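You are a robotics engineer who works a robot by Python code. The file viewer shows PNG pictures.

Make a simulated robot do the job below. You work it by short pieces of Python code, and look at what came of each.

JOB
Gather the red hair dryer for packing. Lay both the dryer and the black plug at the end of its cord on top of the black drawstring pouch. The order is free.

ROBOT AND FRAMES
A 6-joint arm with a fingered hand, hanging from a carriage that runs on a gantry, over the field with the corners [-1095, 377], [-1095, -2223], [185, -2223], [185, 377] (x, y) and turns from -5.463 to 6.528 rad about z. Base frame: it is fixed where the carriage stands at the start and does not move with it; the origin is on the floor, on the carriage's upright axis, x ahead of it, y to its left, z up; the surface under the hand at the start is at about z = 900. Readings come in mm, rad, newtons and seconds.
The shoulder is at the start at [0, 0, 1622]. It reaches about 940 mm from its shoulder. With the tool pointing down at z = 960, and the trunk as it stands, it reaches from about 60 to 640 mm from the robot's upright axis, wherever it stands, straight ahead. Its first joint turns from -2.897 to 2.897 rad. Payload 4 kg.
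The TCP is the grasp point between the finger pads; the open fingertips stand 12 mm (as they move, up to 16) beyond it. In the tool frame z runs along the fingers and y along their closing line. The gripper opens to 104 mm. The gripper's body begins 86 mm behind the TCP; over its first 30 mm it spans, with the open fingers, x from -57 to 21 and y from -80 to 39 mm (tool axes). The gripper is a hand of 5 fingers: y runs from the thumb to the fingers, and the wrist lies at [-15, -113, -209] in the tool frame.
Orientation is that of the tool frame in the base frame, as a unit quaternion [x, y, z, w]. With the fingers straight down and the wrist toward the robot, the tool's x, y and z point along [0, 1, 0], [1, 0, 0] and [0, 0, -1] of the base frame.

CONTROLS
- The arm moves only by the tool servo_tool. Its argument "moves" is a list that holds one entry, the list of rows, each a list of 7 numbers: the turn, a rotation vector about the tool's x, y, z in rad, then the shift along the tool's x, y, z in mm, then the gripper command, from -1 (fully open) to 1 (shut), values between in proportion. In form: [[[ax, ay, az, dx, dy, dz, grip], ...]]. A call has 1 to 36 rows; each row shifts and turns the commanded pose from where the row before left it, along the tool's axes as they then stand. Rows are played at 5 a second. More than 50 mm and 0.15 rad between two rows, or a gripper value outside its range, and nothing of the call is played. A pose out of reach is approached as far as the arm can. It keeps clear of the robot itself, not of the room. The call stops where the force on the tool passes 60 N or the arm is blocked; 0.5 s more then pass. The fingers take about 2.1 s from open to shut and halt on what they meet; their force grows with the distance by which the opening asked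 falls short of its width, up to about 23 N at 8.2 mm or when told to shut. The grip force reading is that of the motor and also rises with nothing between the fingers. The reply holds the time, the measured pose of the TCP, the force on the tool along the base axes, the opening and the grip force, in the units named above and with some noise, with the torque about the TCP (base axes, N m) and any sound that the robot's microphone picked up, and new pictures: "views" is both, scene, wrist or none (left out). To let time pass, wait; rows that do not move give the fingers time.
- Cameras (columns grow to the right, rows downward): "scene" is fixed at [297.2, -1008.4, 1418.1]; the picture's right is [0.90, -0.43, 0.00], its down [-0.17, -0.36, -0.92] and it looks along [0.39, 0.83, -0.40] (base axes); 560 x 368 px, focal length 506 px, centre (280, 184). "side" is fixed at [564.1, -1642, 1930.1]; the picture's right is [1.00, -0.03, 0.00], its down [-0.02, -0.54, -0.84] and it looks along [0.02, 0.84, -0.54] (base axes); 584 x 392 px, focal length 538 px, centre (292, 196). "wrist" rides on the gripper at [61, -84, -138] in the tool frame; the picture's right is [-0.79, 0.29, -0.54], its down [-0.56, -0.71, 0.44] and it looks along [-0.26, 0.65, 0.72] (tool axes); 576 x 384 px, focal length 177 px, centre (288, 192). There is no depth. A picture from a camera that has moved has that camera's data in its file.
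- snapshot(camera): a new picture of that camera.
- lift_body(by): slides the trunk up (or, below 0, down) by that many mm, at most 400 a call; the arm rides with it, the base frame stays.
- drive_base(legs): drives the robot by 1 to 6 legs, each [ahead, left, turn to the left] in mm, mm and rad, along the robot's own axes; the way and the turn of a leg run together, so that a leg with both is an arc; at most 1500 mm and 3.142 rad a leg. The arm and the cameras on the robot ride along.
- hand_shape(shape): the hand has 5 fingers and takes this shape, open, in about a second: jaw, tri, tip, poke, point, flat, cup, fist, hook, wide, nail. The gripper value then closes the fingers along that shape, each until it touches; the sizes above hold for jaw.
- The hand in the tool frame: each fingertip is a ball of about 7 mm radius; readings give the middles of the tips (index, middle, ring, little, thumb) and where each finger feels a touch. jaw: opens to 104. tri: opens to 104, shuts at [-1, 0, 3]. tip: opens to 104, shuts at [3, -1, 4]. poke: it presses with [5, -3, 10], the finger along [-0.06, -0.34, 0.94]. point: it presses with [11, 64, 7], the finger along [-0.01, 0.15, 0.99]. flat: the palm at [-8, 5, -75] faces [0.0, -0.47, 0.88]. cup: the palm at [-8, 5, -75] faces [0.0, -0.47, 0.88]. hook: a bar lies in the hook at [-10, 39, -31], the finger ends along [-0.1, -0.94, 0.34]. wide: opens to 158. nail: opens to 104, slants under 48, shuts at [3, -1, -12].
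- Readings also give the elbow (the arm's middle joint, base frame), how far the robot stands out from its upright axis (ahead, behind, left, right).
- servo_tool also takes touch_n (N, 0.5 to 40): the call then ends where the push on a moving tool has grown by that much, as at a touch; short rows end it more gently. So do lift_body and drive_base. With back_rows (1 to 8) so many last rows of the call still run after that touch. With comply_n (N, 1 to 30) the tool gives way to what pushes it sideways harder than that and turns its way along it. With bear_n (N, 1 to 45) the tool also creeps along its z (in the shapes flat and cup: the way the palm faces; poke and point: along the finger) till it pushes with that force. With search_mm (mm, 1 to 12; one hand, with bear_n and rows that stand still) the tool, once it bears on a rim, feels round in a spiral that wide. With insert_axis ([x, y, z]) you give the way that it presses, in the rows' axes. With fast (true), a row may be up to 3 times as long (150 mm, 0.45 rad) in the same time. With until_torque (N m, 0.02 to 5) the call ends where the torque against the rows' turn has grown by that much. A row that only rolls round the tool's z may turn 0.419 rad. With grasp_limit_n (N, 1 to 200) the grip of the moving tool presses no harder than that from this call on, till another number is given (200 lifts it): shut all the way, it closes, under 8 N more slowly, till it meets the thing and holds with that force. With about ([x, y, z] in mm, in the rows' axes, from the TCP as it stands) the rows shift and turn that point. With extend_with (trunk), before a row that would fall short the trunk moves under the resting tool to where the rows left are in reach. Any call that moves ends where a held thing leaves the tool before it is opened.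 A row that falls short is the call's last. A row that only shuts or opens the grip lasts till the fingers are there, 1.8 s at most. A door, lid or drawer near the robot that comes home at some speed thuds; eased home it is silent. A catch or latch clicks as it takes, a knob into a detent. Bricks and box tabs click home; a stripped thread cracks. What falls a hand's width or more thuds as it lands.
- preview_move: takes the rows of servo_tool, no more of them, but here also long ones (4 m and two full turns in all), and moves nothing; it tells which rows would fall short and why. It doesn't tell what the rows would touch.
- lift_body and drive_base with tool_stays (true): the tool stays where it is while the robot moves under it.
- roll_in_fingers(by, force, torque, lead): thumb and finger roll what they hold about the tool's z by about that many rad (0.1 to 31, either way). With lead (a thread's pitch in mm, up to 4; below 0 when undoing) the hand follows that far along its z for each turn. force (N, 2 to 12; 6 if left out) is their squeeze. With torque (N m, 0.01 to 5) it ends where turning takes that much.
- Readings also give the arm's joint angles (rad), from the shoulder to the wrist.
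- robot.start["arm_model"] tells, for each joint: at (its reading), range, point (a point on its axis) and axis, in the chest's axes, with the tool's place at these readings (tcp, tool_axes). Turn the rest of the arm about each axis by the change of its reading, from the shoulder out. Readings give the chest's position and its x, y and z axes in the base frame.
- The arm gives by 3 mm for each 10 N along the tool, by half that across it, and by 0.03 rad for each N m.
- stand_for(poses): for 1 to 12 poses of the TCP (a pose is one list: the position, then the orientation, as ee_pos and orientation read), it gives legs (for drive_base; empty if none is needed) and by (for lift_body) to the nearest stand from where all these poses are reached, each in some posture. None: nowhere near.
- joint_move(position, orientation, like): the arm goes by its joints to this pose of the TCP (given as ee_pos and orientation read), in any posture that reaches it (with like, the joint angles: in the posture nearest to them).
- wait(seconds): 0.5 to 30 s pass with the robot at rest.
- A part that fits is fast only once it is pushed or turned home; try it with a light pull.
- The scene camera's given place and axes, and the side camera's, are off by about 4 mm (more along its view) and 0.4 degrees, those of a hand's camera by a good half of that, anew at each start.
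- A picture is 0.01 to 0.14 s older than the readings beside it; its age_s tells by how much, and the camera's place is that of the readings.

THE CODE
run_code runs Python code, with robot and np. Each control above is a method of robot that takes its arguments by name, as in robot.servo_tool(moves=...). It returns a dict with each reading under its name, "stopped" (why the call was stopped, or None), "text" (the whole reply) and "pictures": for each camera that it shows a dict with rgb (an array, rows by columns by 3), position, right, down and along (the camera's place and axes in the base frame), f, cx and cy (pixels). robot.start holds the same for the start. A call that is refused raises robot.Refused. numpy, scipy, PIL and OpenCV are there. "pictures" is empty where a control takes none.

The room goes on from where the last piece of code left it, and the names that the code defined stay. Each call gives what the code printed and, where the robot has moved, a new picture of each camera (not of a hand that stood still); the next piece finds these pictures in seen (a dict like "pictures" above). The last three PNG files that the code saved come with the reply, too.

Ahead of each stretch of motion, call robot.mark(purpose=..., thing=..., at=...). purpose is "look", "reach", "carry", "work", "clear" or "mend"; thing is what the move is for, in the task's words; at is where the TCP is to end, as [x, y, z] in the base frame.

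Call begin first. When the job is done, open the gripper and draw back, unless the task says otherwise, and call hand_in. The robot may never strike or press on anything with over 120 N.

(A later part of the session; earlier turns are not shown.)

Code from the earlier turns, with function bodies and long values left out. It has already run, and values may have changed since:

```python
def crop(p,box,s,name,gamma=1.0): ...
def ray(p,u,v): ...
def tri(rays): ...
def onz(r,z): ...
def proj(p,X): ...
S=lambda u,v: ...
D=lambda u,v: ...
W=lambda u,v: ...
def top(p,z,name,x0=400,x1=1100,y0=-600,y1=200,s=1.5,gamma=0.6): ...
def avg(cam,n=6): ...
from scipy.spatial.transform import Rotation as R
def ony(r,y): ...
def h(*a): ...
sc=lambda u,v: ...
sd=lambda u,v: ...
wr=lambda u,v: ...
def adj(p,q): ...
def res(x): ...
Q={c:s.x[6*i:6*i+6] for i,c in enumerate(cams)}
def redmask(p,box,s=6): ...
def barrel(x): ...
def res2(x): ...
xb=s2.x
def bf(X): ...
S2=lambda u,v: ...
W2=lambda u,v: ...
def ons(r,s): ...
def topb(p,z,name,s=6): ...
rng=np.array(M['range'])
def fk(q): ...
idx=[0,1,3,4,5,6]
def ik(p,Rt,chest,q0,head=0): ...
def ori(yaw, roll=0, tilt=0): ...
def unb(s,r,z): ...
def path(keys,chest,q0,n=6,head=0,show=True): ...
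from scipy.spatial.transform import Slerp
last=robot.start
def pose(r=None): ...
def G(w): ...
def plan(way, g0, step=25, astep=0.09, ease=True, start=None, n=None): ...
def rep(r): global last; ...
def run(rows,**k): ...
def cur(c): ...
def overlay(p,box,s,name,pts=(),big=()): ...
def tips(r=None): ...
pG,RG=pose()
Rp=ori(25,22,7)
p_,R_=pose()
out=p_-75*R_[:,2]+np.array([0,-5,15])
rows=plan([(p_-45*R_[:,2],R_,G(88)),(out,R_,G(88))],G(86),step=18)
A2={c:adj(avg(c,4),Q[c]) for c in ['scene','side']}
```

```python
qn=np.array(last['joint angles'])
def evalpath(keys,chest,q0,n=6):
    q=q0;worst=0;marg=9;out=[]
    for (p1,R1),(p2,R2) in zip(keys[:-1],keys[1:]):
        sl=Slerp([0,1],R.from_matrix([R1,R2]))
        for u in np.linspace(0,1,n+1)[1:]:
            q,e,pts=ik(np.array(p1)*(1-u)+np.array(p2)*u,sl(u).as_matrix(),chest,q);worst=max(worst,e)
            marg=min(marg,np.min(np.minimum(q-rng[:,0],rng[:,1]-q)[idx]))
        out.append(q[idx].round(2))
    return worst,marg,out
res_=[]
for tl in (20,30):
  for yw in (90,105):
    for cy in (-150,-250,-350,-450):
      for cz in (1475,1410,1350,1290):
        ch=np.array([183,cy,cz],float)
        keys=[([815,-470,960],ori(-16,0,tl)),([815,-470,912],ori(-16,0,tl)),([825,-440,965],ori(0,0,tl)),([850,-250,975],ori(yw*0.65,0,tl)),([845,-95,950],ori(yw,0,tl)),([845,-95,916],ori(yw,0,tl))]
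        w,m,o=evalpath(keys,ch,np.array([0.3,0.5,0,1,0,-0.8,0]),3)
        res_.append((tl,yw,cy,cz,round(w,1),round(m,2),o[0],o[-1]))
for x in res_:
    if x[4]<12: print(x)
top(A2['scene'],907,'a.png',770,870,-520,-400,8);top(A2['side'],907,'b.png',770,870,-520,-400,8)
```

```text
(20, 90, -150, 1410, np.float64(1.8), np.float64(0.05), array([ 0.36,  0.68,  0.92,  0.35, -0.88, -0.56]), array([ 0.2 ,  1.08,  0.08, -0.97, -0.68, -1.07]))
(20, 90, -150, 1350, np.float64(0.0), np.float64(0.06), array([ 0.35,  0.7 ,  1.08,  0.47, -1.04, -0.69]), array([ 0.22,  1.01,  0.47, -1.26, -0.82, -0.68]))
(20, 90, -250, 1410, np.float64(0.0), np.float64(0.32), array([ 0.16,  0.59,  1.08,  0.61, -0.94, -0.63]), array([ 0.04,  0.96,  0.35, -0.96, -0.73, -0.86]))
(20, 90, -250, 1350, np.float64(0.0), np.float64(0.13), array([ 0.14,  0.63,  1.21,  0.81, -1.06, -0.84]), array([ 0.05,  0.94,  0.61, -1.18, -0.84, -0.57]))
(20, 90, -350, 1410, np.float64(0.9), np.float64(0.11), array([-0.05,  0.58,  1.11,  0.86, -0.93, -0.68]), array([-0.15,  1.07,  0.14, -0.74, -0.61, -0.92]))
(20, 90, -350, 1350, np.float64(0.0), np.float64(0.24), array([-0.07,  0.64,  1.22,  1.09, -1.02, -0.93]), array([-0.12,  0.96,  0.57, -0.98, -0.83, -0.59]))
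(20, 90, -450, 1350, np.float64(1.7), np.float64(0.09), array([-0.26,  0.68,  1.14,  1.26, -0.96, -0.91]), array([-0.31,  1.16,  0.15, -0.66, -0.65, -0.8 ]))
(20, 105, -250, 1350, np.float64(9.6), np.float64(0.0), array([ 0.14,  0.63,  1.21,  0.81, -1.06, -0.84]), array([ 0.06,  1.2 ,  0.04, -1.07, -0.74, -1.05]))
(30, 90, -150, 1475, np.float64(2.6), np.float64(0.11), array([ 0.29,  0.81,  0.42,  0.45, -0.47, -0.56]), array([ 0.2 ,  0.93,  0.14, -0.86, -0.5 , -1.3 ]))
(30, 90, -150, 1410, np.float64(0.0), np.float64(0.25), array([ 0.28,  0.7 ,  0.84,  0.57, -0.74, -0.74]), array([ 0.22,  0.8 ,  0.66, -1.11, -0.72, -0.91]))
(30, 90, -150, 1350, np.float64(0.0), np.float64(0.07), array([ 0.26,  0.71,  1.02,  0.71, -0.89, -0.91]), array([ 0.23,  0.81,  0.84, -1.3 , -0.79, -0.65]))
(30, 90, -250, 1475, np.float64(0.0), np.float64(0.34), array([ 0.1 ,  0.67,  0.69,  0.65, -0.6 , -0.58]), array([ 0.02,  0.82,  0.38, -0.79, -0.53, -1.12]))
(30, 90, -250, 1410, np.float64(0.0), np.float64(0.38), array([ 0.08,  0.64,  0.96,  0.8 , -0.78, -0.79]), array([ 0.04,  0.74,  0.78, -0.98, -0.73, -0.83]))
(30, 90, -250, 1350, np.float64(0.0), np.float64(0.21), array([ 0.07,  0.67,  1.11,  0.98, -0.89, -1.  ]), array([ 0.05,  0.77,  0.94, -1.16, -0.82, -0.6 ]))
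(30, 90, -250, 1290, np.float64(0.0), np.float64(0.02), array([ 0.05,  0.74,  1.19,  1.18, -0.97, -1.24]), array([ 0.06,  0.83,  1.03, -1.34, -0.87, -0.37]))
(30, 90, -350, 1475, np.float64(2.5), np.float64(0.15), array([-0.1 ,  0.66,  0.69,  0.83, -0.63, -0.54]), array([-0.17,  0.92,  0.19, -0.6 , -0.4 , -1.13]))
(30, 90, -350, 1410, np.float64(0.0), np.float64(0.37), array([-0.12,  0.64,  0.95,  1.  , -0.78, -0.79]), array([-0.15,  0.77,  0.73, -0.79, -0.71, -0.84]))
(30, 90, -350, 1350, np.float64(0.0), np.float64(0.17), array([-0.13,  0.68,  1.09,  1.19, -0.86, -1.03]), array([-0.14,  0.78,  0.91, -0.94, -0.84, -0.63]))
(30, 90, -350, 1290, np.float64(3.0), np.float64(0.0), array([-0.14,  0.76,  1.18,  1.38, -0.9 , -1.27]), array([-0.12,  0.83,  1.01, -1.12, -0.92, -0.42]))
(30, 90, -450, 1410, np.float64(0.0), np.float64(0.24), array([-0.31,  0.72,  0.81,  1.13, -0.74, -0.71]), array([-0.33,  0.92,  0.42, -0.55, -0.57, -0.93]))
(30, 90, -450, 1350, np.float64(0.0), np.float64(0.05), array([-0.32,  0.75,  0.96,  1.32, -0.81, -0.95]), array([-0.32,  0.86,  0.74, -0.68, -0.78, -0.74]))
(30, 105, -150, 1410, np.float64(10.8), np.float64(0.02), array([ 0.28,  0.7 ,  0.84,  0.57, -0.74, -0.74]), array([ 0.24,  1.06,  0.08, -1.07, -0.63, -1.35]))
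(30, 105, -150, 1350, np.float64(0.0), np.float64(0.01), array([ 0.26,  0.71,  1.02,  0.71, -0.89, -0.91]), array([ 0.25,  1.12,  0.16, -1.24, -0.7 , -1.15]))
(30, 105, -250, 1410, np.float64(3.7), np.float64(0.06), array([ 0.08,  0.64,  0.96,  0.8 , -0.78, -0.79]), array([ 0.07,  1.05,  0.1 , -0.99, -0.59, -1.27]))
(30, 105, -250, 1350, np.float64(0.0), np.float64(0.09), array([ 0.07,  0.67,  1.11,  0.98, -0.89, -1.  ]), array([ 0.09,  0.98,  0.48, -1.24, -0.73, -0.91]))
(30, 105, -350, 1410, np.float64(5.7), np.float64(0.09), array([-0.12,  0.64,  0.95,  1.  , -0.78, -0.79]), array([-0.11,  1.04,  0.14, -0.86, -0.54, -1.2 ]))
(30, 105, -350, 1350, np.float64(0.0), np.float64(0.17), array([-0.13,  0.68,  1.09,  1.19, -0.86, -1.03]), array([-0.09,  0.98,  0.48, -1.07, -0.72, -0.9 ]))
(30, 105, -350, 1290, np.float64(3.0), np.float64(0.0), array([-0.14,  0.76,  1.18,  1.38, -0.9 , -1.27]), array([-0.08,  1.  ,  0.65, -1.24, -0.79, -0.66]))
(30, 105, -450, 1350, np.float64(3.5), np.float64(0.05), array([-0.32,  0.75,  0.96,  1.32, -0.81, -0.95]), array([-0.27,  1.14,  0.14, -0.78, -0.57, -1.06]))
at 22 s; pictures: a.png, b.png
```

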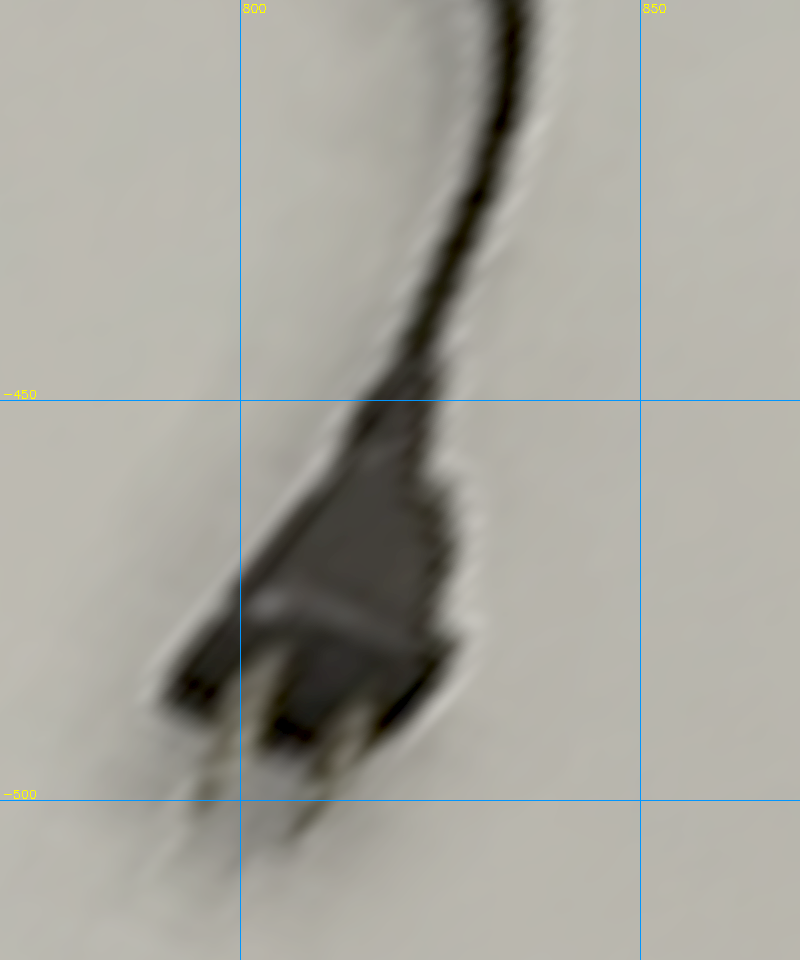

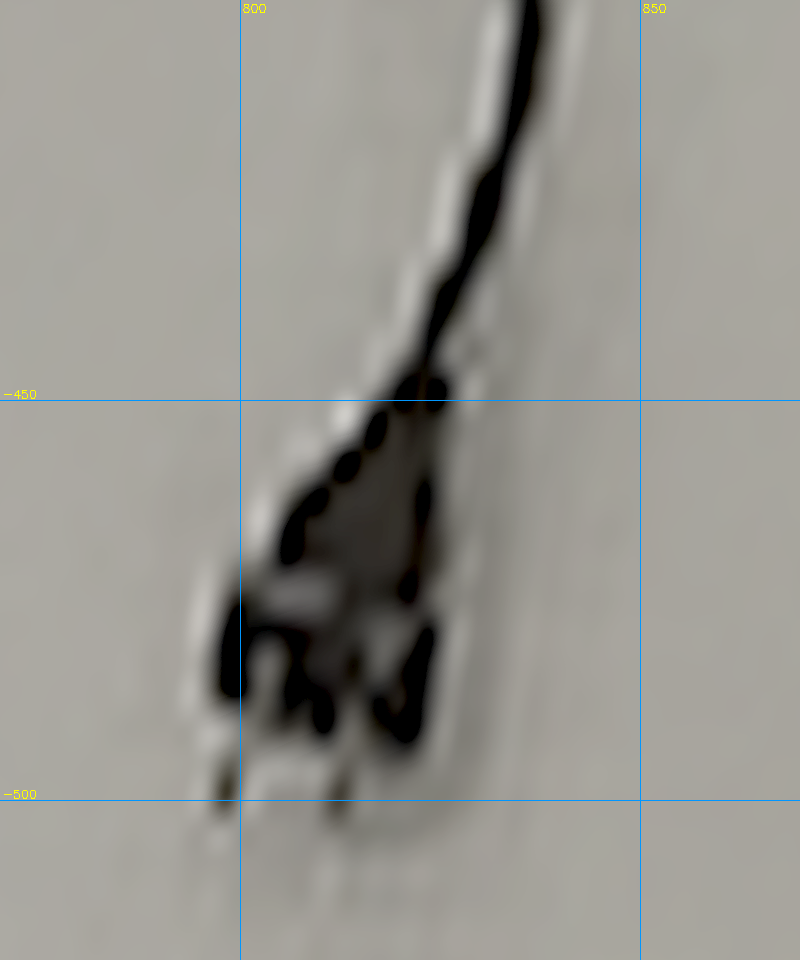

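```python
ch=np.array([183,-300,1380.])
keys=[([813,-476,960],ori(-20,0,30)),([813,-476,912],ori(-20,0,30)),([825,-440,965],ori(0,0,30)),([855,-250,965],ori(65,0,30)),([855,-88,945],ori(97,0,30)),([855,-88,914],ori(97,0,30))]
print(evalpath(keys,ch,np.array([0.3,0.5,0,1,0,-0.8,0]),3))
Rk=ori(-20,0,30);pk=np.array([813,-476,912.])
robot.mark(purpose='reach',thing='black plug',at=pk.tolist())
rep(robot.hand_shape(shape='tip'))
r=rep(robot.drive_base(legs=[[181,-299,0]]))
```

```text
(np.float64(2.448122436042978e-11), np.float64(0.3230111535896749), [array([-0.03,  0.68,  0.99,  1.05, -0.81, -0.88]), array([-0.03,  0.59,  1.34,  0.92, -1.02, -1.16]), array([ 0.15,  0.63,  1.27, -0.98, -0.98, -0.39]), array([-0.03,  0.88,  0.69, -1.08, -0.76, -0.76]), array([-0.04,  0.88,  0.58, -0.99, -0.71, -0.89])])
time: 22.5
ee_pos: [675.1, -32.6, 1021.9]
orientation: [0.517, 0.832, 0.13, 0.156]
contact_force: [0.2, 0.1, 0.4]
torque: [0.04, 0.0, 0.02]
gripper_width: 97.3
gripper_force: 0.0
shape: tip
fingertips: [[10.8, 55.6, 3.6], [-9.8, -2.9, -45.9], [-26.3, -6.6, -51.3], [-40.8, -10.6, -55.6], [0.1, -58.5, 1.4]]
joint angles: [0.311, 0.49, 0.0, 1.236, -0.738, -0.648, -0.024]
elbow: [199.5, -65.3, 1162.3]
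trunk travel left (down, up): [-427.0, 171.0]
robot x, y, heading: [2.3, 1.0, -0.005]
stands out: [731.0, 94.0, 94.0, 192.0]
chest position: [0.1, -0.0, 1475.2]
chest axes: [[1.0, 0.0, 0.0], [0.0, 1.0, 0.0], [0.0, 0.0, 1.0]]
time: 25.0
ee_pos: [858.2, -330.5, 1022.6]
orientation: [0.516, 0.832, 0.131, 0.156]
contact_force: [-0.4, 0.6, 0.2]
torque: [0.0, -0.02, 0.0]
gripper_width: 97.2
gripper_force: 0.1
shape: tip
fingertips: [[10.8, 55.6, 3.6], [-10.4, -4.6, -48.0], [-25.7, -7.4, -55.0], [-41.7, -9.6, -61.2], [-0.5, -60.0, 0.8]]
joint angles: [0.311, 0.492, 0.0, 1.234, -0.74, -0.648, -0.023]
elbow: [380.8, -363.3, 1162.1]
trunk travel left (down, up): [-427.0, 171.0]
robot x, y, heading: [183.2, -295.8, 0.002]
stands out: [732.0, 94.0, 94.0, 192.0]
chest position: [180.8, -297.2, 1476.8]
chest axes: [[1.0, 0.0017, 0.0], [-0.0017, 1.0, 0.0], [0.0, 0.0, 1.0]]
at 25 s; pictures: scene, wrist, side
```

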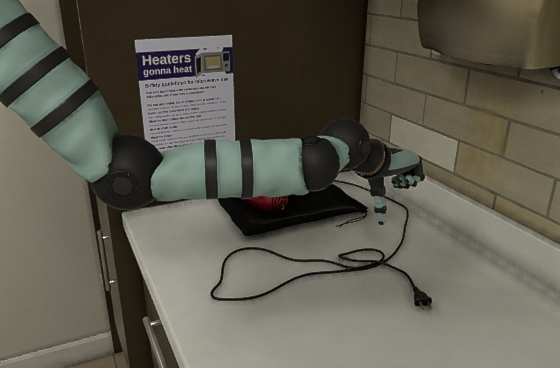

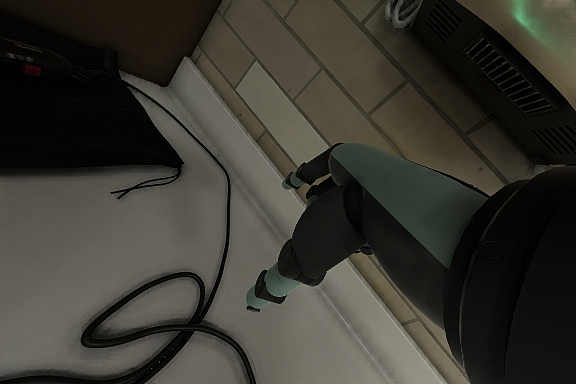

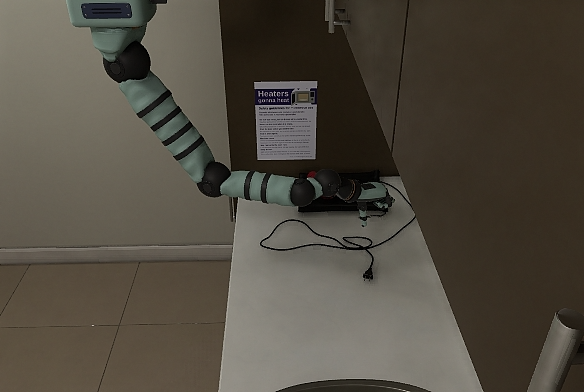

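```python
Wc=seen['wrist']
# pinch line (thumb->index) is skewed about 8 deg toward tool x: turn the tool so that this line lies level and across the plug
Rz=R.from_euler('z',8,degrees=True).as_matrix()
def orip(yaw,tilt=30): return ori(yaw,0,tilt)@Rz
Rk=orip(-20);print(Rk@np.array([np.sin(np.radians(8)),np.cos(np.radians(8)),0]))
mid=np.array([3.5,-1,4])
cK=np.array([813,-476,908.5]);pk=cK-Rk@mid;print(pk)
rows=plan([(pk+[2,6,128],Rk,G(54))],-1,step=24,astep=0.1)
print(len(rows),robot.preview_move(moves=[rows])['text'])
r=run(rows)
r=rep(robot.lift_body(by=-95))
print(tips())
Wk=avg('wrist',3)
overlay(Wk,(180,120,380,340),5,'a.png',(),np.r_[tips()[[0,4]],[cK,[823,-447,907],[809,-487,907]]])
```

```text
[ 0.94 -0.34  0.  ]
[ 813.09 -477.23  913.77]
14 every row is in reach
fingertips at the last pose, as now bent (base frame): [[869.0, -489.0, 1036.0], [815.0, -454.0, 1087.0], [807.0, -461.0, 1101.0], [799.0, -469.0, 1114.0], [762.0, -444.0, 1036.0]]
time: 30.4
ee_pos: [814.6, -470.8, 1041.8]
orientation: [0.828, 0.498, -0.201, 0.159]
contact_force: [-0.5, -0.4, -0.2]
torque: [0.04, -0.01, -0.02]
gripper_width: 53.2
gripper_force: 0.1
shape: tip
fingertips: [[8.5, 32.9, 3.8], [-10.4, -4.6, -48.0], [-25.7, -7.4, -55.0], [-41.7, -9.6, -61.2], [0.0, -34.9, 3.2]]
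joint angles: [-0.065, 0.742, 0.0, 0.958, 1.194, -0.768, -0.869]
elbow: [460.9, -279.0, 1223.6]
joints allow a turn about the tool's z of: [0.349, -1.047]
trunk travel left (down, up): [-427.0, 171.0]
robot x, y, heading: [183.4, -296.3, 0.002]
stands out: [694.0, 94.0, 94.0, 209.0]
chest position: [180.9, -297.7, 1476.8]
chest axes: [[1.0, 0.0017, -0.0001], [-0.0017, 1.0, 0.0], [0.0001, 0.0, 1.0]]
time: 32.1
ee_pos: [814.6, -472.2, 949.4]
orientation: [0.828, 0.498, -0.2, 0.16]
contact_force: [0.4, 0.2, 0.2]
torque: [0.03, -0.01, -0.04]
gripper_width: 53.5
gripper_force: 0.0
shape: tip
fingertips: [[8.5, 32.9, 3.8], [-10.4, -4.6, -48.0], [-25.7, -7.4, -55.0], [-41.7, -9.6, -61.2], [0.0, -34.9, 3.2]]
joint angles: [-0.063, 0.742, 0.0, 0.956, 1.189, -0.768, -0.866]
elbow: [460.9, -280.0, 1132.6]
trunk travel left (down, up): [-332.0, 266.0]
robot x, y, heading: [183.4, -296.3, 0.002]
stands out: [694.0, 94.0, 94.0, 210.0]
chest position: [181.5, -298.4, 1384.6]
chest axes: [[1.0, 0.0017, 0.0], [-0.0017, 1.0, 0.0], [0.0, 0.0, 1.0]]
[[ 846.81 -482.38  944.09]
 [ 814.36 -455.74  995.9 ]
 [ 806.59 -462.87 1009.31]
 [ 798.93 -471.17 1022.41]
 [ 783.01 -457.9   944.32]]
at 32 s; pictures: scene, wrist, side, a.png
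```

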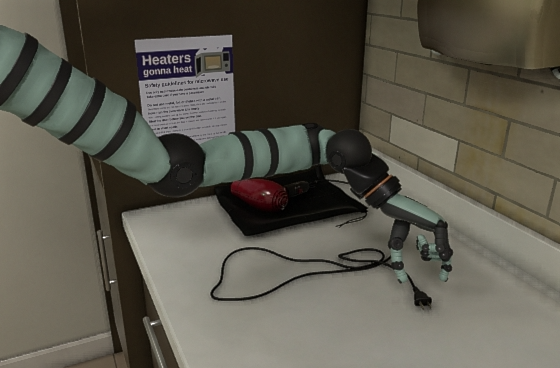

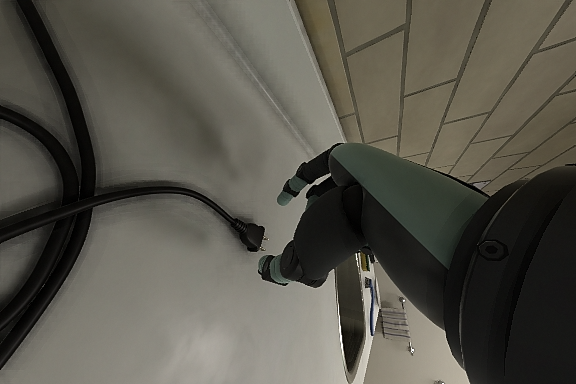

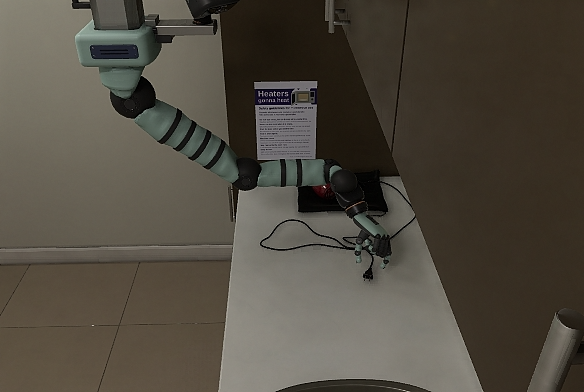

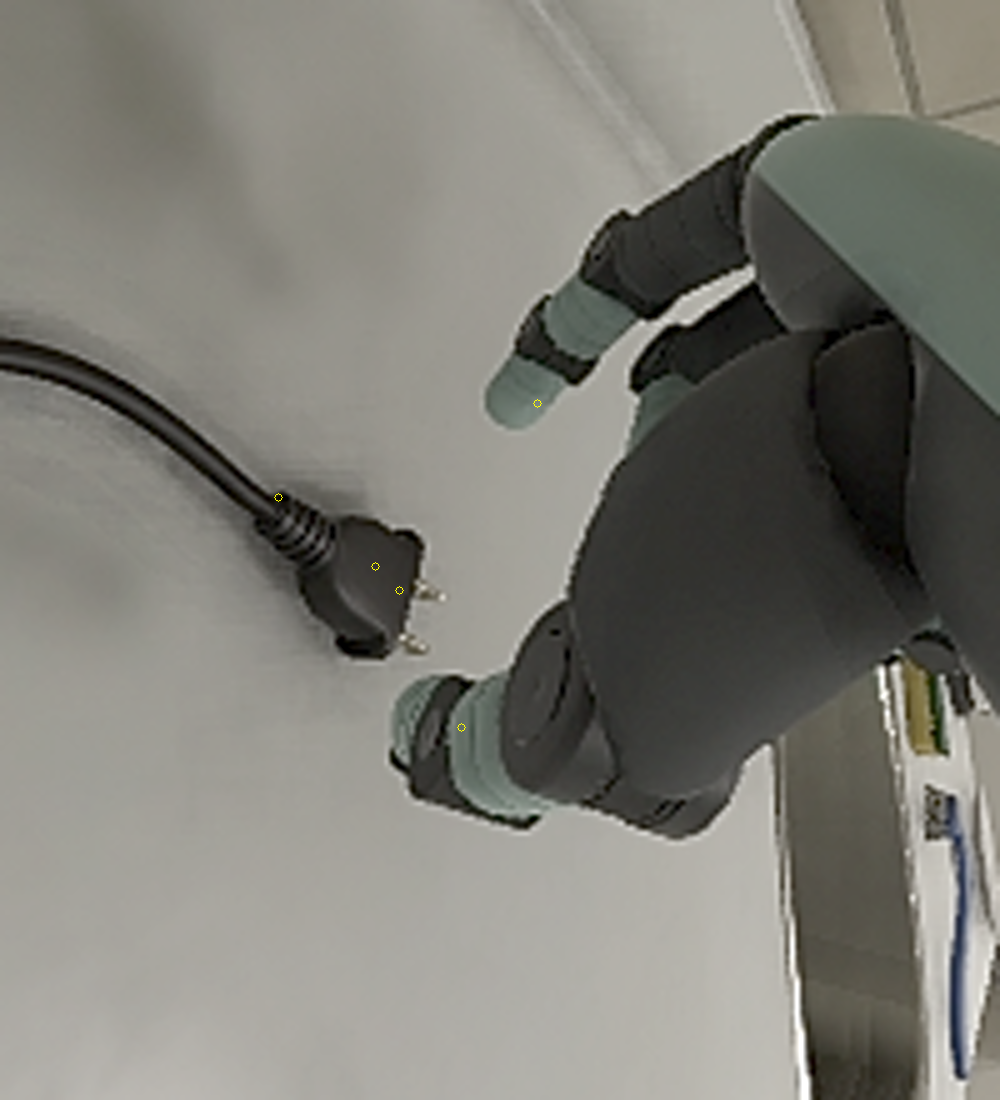

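```python
A3={c:adj(avg(c,4),Q[c]) for c in ['scene','side']}
mk=np.r_[tips()[[0,4]],[cK,[823,-447,907],[809,-487,907]]]
overlay(A3['scene'],(380,245,465,320),12,'b.png',(),mk)
overlay(A3['side'],(345,240,400,295),16,'c.png',(),mk)
top(Wk,908,'a.png',760,870,-520,-400,8)
```

```text
at 32 s; pictures: b.png, c.png, a.png
```

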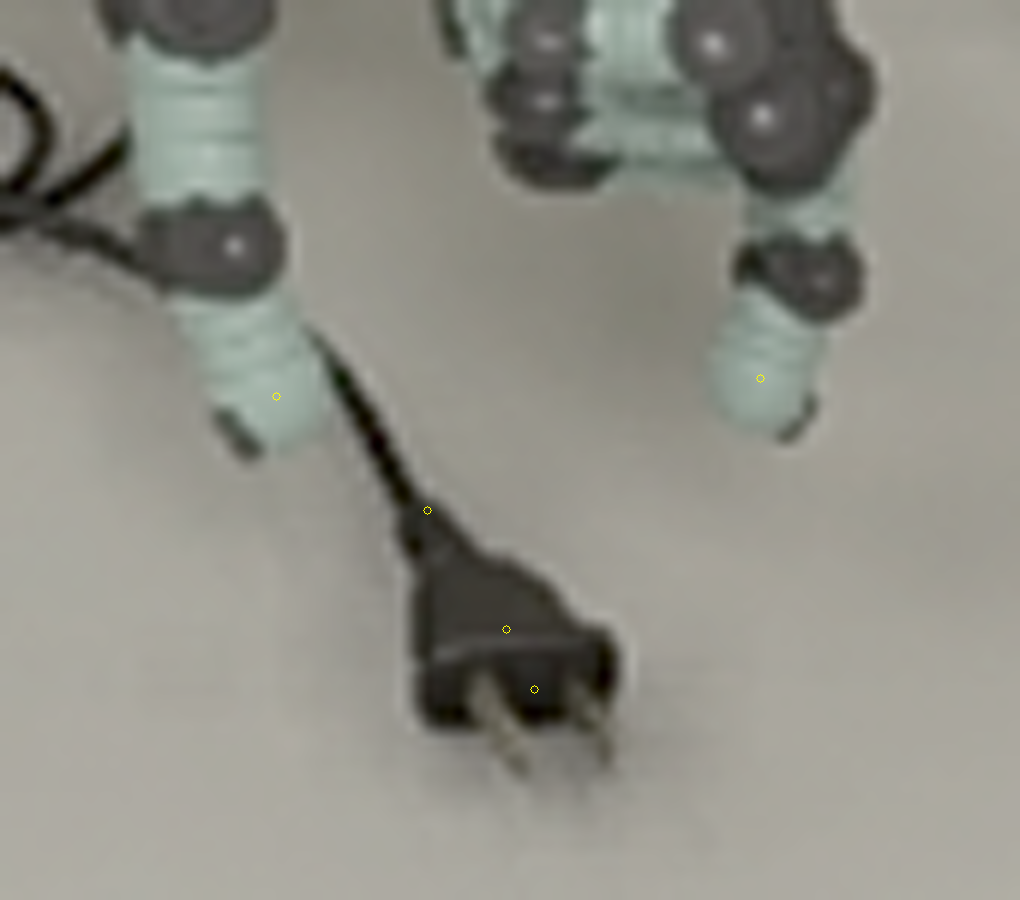

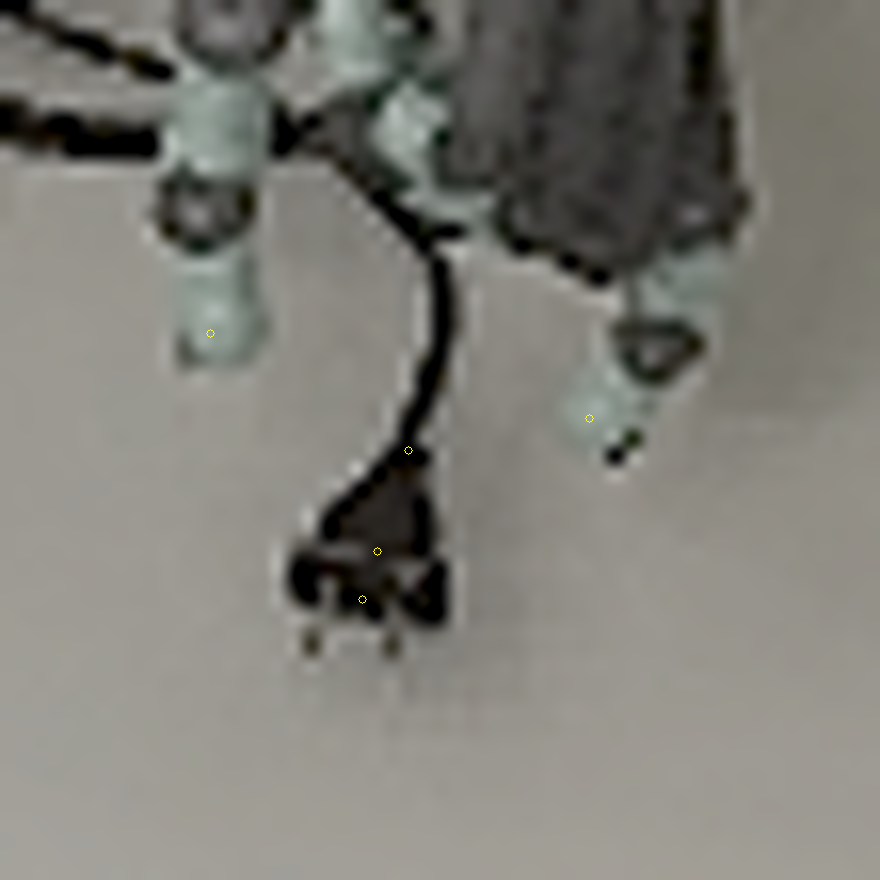

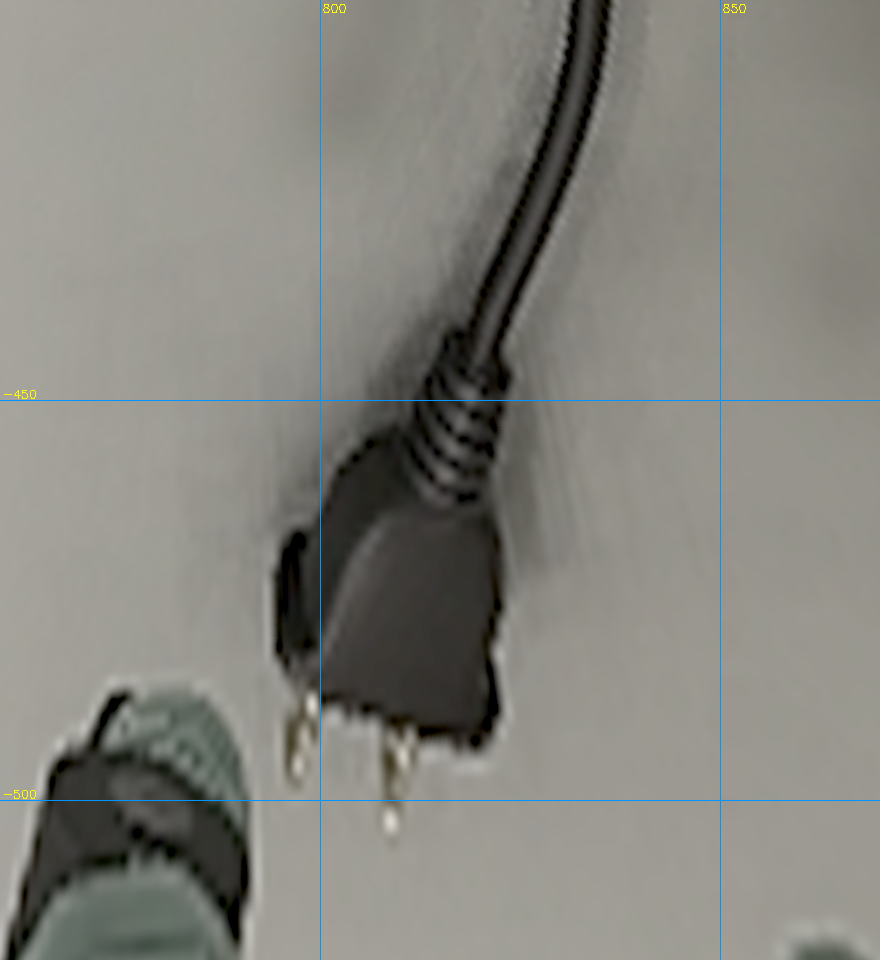

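```python
cK=np.array([812,-474.5,908.8]);pk=cK-Rk@np.array([3.5,-1,3.8])
rows=plan([(pk+[0,0,14],Rk,G(54)),(pk,Rk,G(54))],G(54),step=7)
r=run(rows,touch_n=4)
print(tips())
if not r['stopped'] or tips()[0][2]<911:
    r=run([[0,0,0,0,0,0,1],[0,0,0,0,0,0,1],[0,0,0,0,0,0,1]],grasp_limit_n=12)
    print(tips())
overlay(adj(robot.snapshot(camera='scene')['pictures']['scene'],Q['scene']),(380,245,465,320),12,'b.png',(),tips()[[0,4]])
```

```text
time: 34.5
ee_pos: [813.6, -474.4, 915.4]
orientation: [0.827, 0.497, -0.203, 0.165]
contact_force: [-0.5, 0.4, 1.4]
torque: [0.03, 0.06, -0.02]
gripper_width: 55.6
gripper_force: 0.1
shape: tip
fingertips: [[8.8, 32.3, 3.7], [-10.4, -4.6, -48.0], [-25.7, -7.4, -55.0], [-41.7, -9.6, -61.2], [-0.8, -34.6, 3.7]]
touch: [-, -, -, -, [3.5, -39.1, 12.5]]
joint angles: [-0.056, 0.716, 0.0, 0.883, 1.101, -0.716, -0.745]
elbow: [458.6, -281.4, 1124.9]
joints allow a turn about the tool's z of: [0.349, -1.047]
trunk travel left (down, up): [-334.0, 264.0]
robot x, y, heading: [183.4, -296.3, 0.002]
stands out: [692.0, 94.0, 94.0, 212.0]
chest position: [181.6, -298.3, 1384.6]
chest axes: [[1.0, 0.0018, 0.0001], [-0.0018, 1.0, 0.0001], [-0.0001, -0.0001, 1.0]]
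stopped in row 8: the force on the tool changed by as much as was asked; the commanded pose now lies on the row's line, as far along as the tool got
[[ 845.42 -484.08  910.1 ]
 [ 813.36 -457.38  961.7 ]
 [ 805.59 -464.35  975.19]
 [ 797.93 -472.5   988.39]
 [ 781.85 -461.15  910.14]]
time: 36.0
ee_pos: [815.3, -474.9, 915.8]
orientation: [0.827, 0.497, -0.201, 0.166]
contact_force: [1.6, -0.8, 3.5]
mean force: [0.06, 0.04, 1.89]
torque: [-0.01, -0.1, 0.01]
gripper_width: 18.5
gripper_force: 5.7
shape: tip
fingertips: [[6.6, 16.3, 5.3], [-10.4, -4.6, -48.0], [-25.7, -7.4, -55.0], [-41.7, -9.6, -61.2], [-0.3, -22.1, 2.8]]
touch: [[8.4, 15.8, 10.4], -, -, -, [0.4, -15.7, 2.7]]
joint angles: [-0.056, 0.714, 0.0, 0.887, 1.1, -0.714, -0.744]
elbow: [457.0, -282.6, 1125.3]
joints allow a turn about the tool's z of: [0.349, -1.047]
trunk travel left (down, up): [-334.0, 264.0]
robot x, y, heading: [183.4, -296.3, 0.002]
stands out: [688.0, 94.0, 94.0, 212.0]
chest position: [181.9, -298.5, 1384.6]
chest axes: [[1.0, 0.0017, 0.0004], [-0.0017, 1.0, -0.0001], [-0.0004, 0.0001, 1.0]]
[[ 831.72 -479.77  909.15]
 [ 814.84 -457.9   962.1 ]
 [ 807.02 -464.88  975.56]
 [ 799.31 -473.05  988.72]
 [ 795.04 -466.51  911.88]]
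at 36 s; pictures: scene, wrist, side, b.png
```

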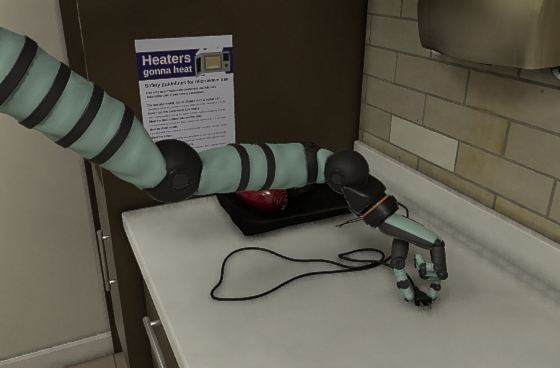

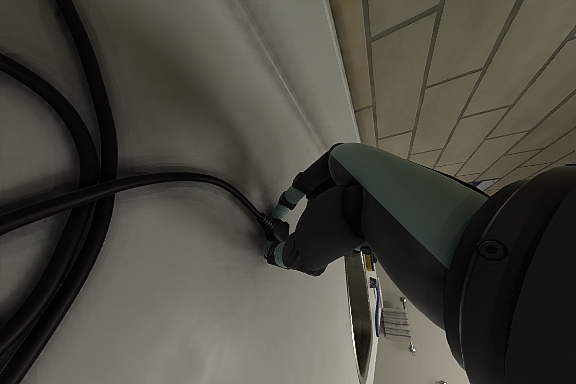

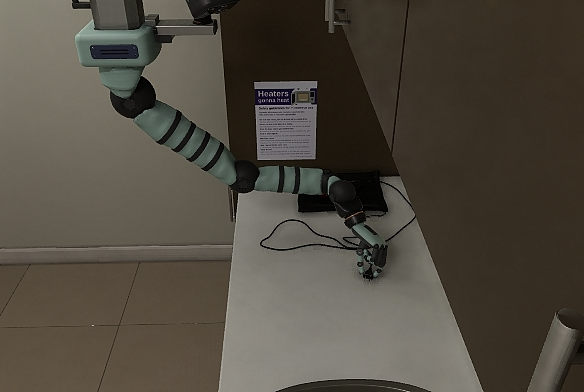

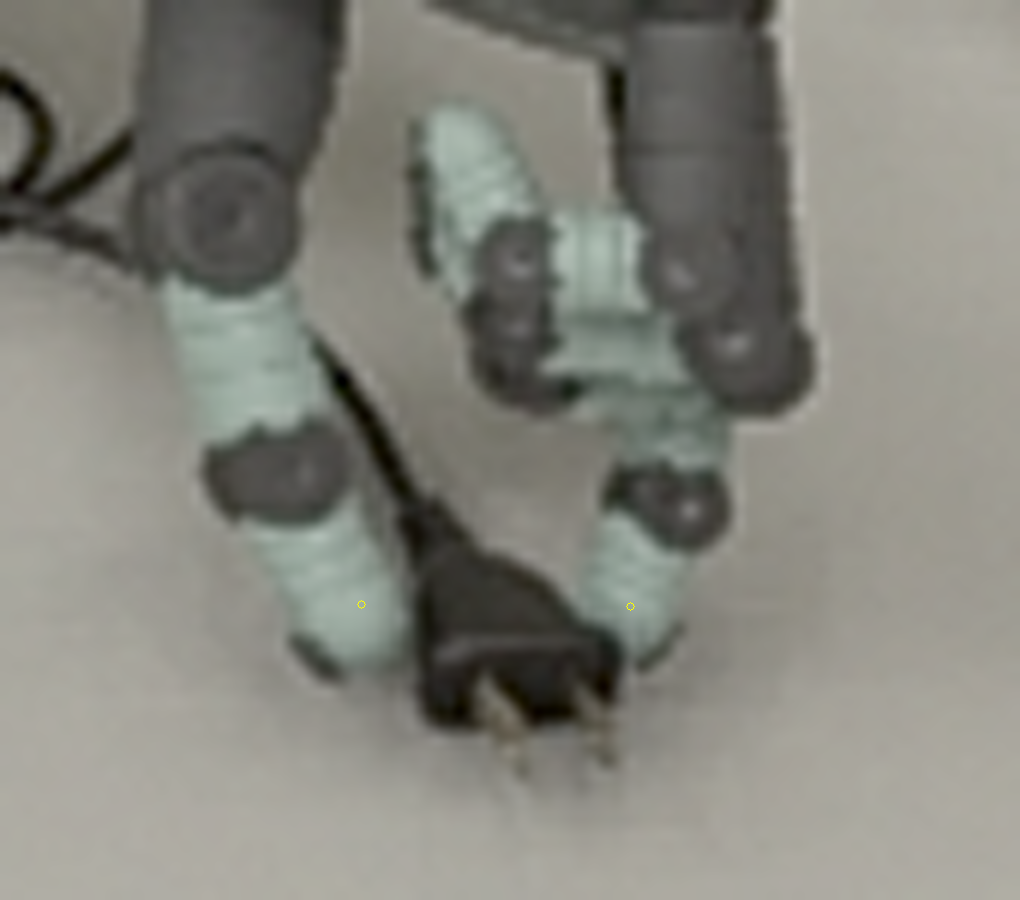

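```python
pK,RK=pose()
Rq=orip(97);cQ=np.array([855,-88,912.]);pq=cQ-Rq@np.array([3.5,-1,3.8])
robot.mark(purpose='carry',thing='black plug',at=pq.tolist())
rows=[[0,0,0,0,0,0,1]]*2+plan([(pK+[0,3,26],RK,1)],1,step=8)
r=run(rows)
print(tips())
overlay(adj(robot.snapshot(camera='scene')['pictures']['scene'],Q['scene']),(380,235,465,320),11,'b.png',(),tips()[[0,4]])
crop(r['pictures']['wrist'] if r['pictures'] else robot.snapshot(camera='wrist')['pictures']['wrist'],(220,160,340,290),7,'a.png',0.6)
```

```text
time: 38.0
ee_pos: [811.9, -471.3, 941.6]
orientation: [0.827, 0.497, -0.202, 0.165]
contact_force: [0.2, 0.6, -0.4]
torque: [0.0, 0.02, -0.01]
gripper_width: 21.3
gripper_force: 4.7
shape: tip
fingertips: [[7.5, 15.3, 3.5], [-10.0, -2.3, -58.0], [-27.1, -4.4, -65.1], [-43.2, -8.4, -69.5], [-0.3, -22.1, 2.8]]
touch: [[6.2, 9.8, 4.0], -, -, -, [1.2, -15.5, 2.7]]
joint angles: [-0.066, 0.724, 0.0, 0.955, 1.176, -0.749, -0.845]
elbow: [456.8, -280.6, 1127.9]
joints allow a turn about the tool's z of: [0.349, -1.047]
trunk travel left (down, up): [-334.0, 264.0]
robot x, y, heading: [183.4, -296.3, 0.002]
stands out: [687.0, 94.0, 94.0, 205.0]
chest position: [181.5, -298.4, 1384.6]
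chest axes: [[1.0, 0.0017, -0.0001], [-0.0017, 1.0, 0.0], [0.0001, 0.0, 1.0]]
[[ 828.09 -474.19  935.94]
 [ 815.49 -450.32  996.52]
 [ 807.59 -458.94 1011.03]
 [ 797.95 -467.22 1022.57]
 [ 791.64 -462.89  937.74]]
at 38 s; pictures: scene, wrist, side, b.png, a.png
```

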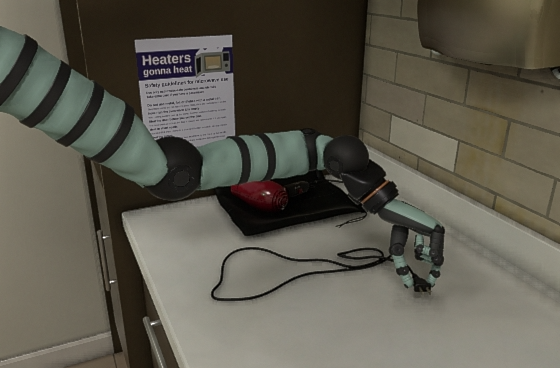

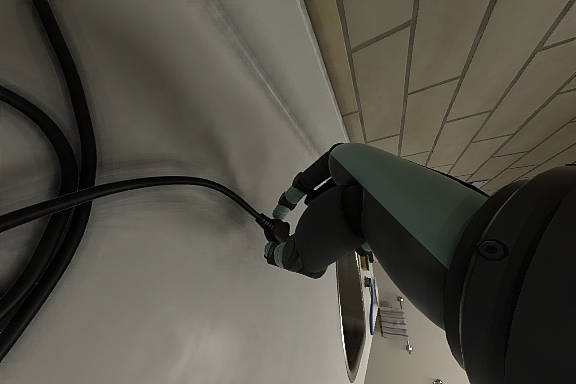

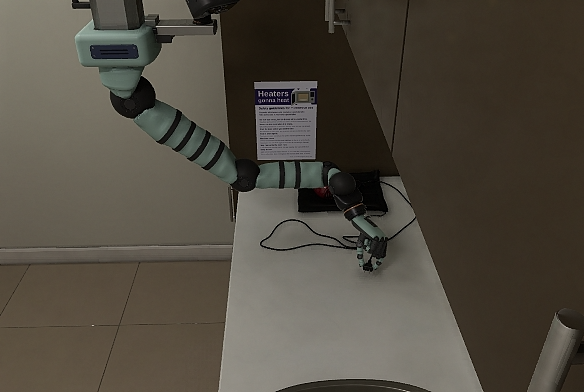

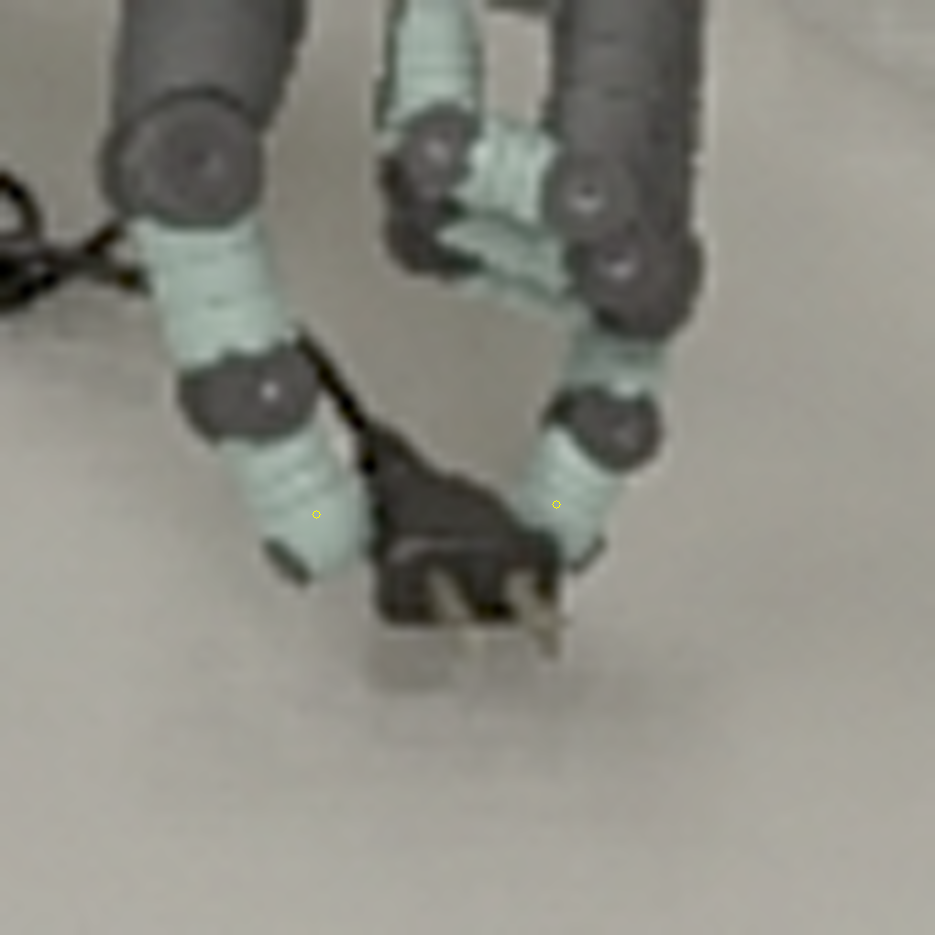

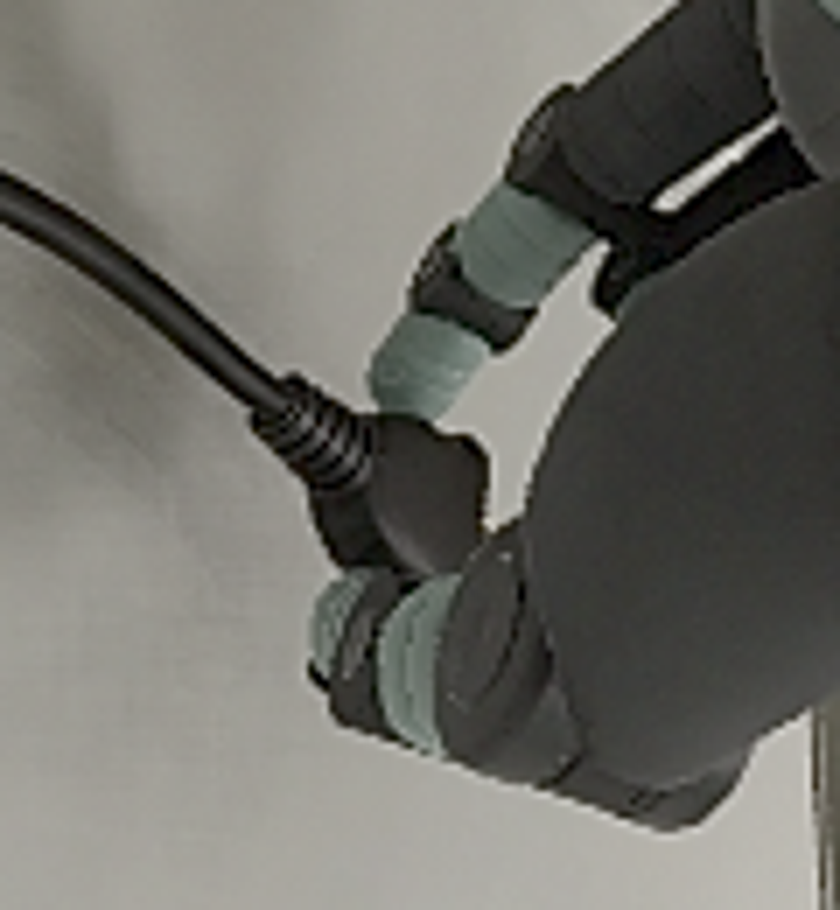

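```python
way=[([842,-415,958],orip(3),1),([864,-315,962],orip(45),1),([862,-200,958],orip(80),1),([853,-90,942],orip(97),1)]
rows=plan(way,1,step=18,astep=0.075)
pv=robot.preview_move(moves=[rows])['text'];print(len(rows),pv)
if pv.startswith('every row'):
    r=run(rows)
    A4={c:adj(avg(c,3),Q[c]) for c in ['scene','side']}
    overlay(A4['scene'],(190,130,450,320),5,'b.png',(),tips()[[0,4]])
    overlay(A4['side'],(250,150,430,290),6,'c.png',(),tips()[[0,4]])
    crop(avg('wrist',3),(0,0,400,384),3,'a.png',0.5)
```

```text
32 every row is in reach
fingertips at the last pose, as now bent (base frame): [[850.0, -75.0, 934.0], [834.0, -97.0, 995.0], [845.0, -99.0, 1009.0], [856.0, -104.0, 1021.0], [855.0, -112.0, 936.0]]
time: 44.7
ee_pos: [853.3, -89.6, 938.8]
orientation: [0.008, 0.966, 0.033, 0.258]
contact_force: [-0.6, 0.5, -0.1]
torque: [-0.01, 0.02, -0.01]
gripper_width: 21.0
gripper_force: 5.5
shape: tip
fingertips: [[7.5, 15.3, 3.5], [-10.0, -2.3, -58.0], [-27.1, -4.4, -65.1], [-42.8, -7.0, -70.4], [-0.3, -22.1, 2.8]]
touch: [[6.4, 9.9, 4.3], -, -, -, [1.2, -15.9, 2.7]]
joint angles: [-0.024, 0.794, 0.0, 0.813, -1.021, -0.728, -0.672]
elbow: [472.6, -291.2, 1148.6]
joints allow a turn about the tool's z of: [2.793, -0.349]
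trunk travel left (down, up): [-334.0, 264.0]
robot x, y, heading: [183.4, -296.3, 0.002]
stands out: [701.0, 94.0, 246.0, 115.0]
chest position: [181.5, -298.4, 1384.6]
chest axes: [[1.0, 0.0017, 0.0], [-0.0017, 1.0, 0.0], [0.0, 0.0, 1.0]]
at 45 s; pictures: scene, wrist, side, b.png, c.png, a.png
```

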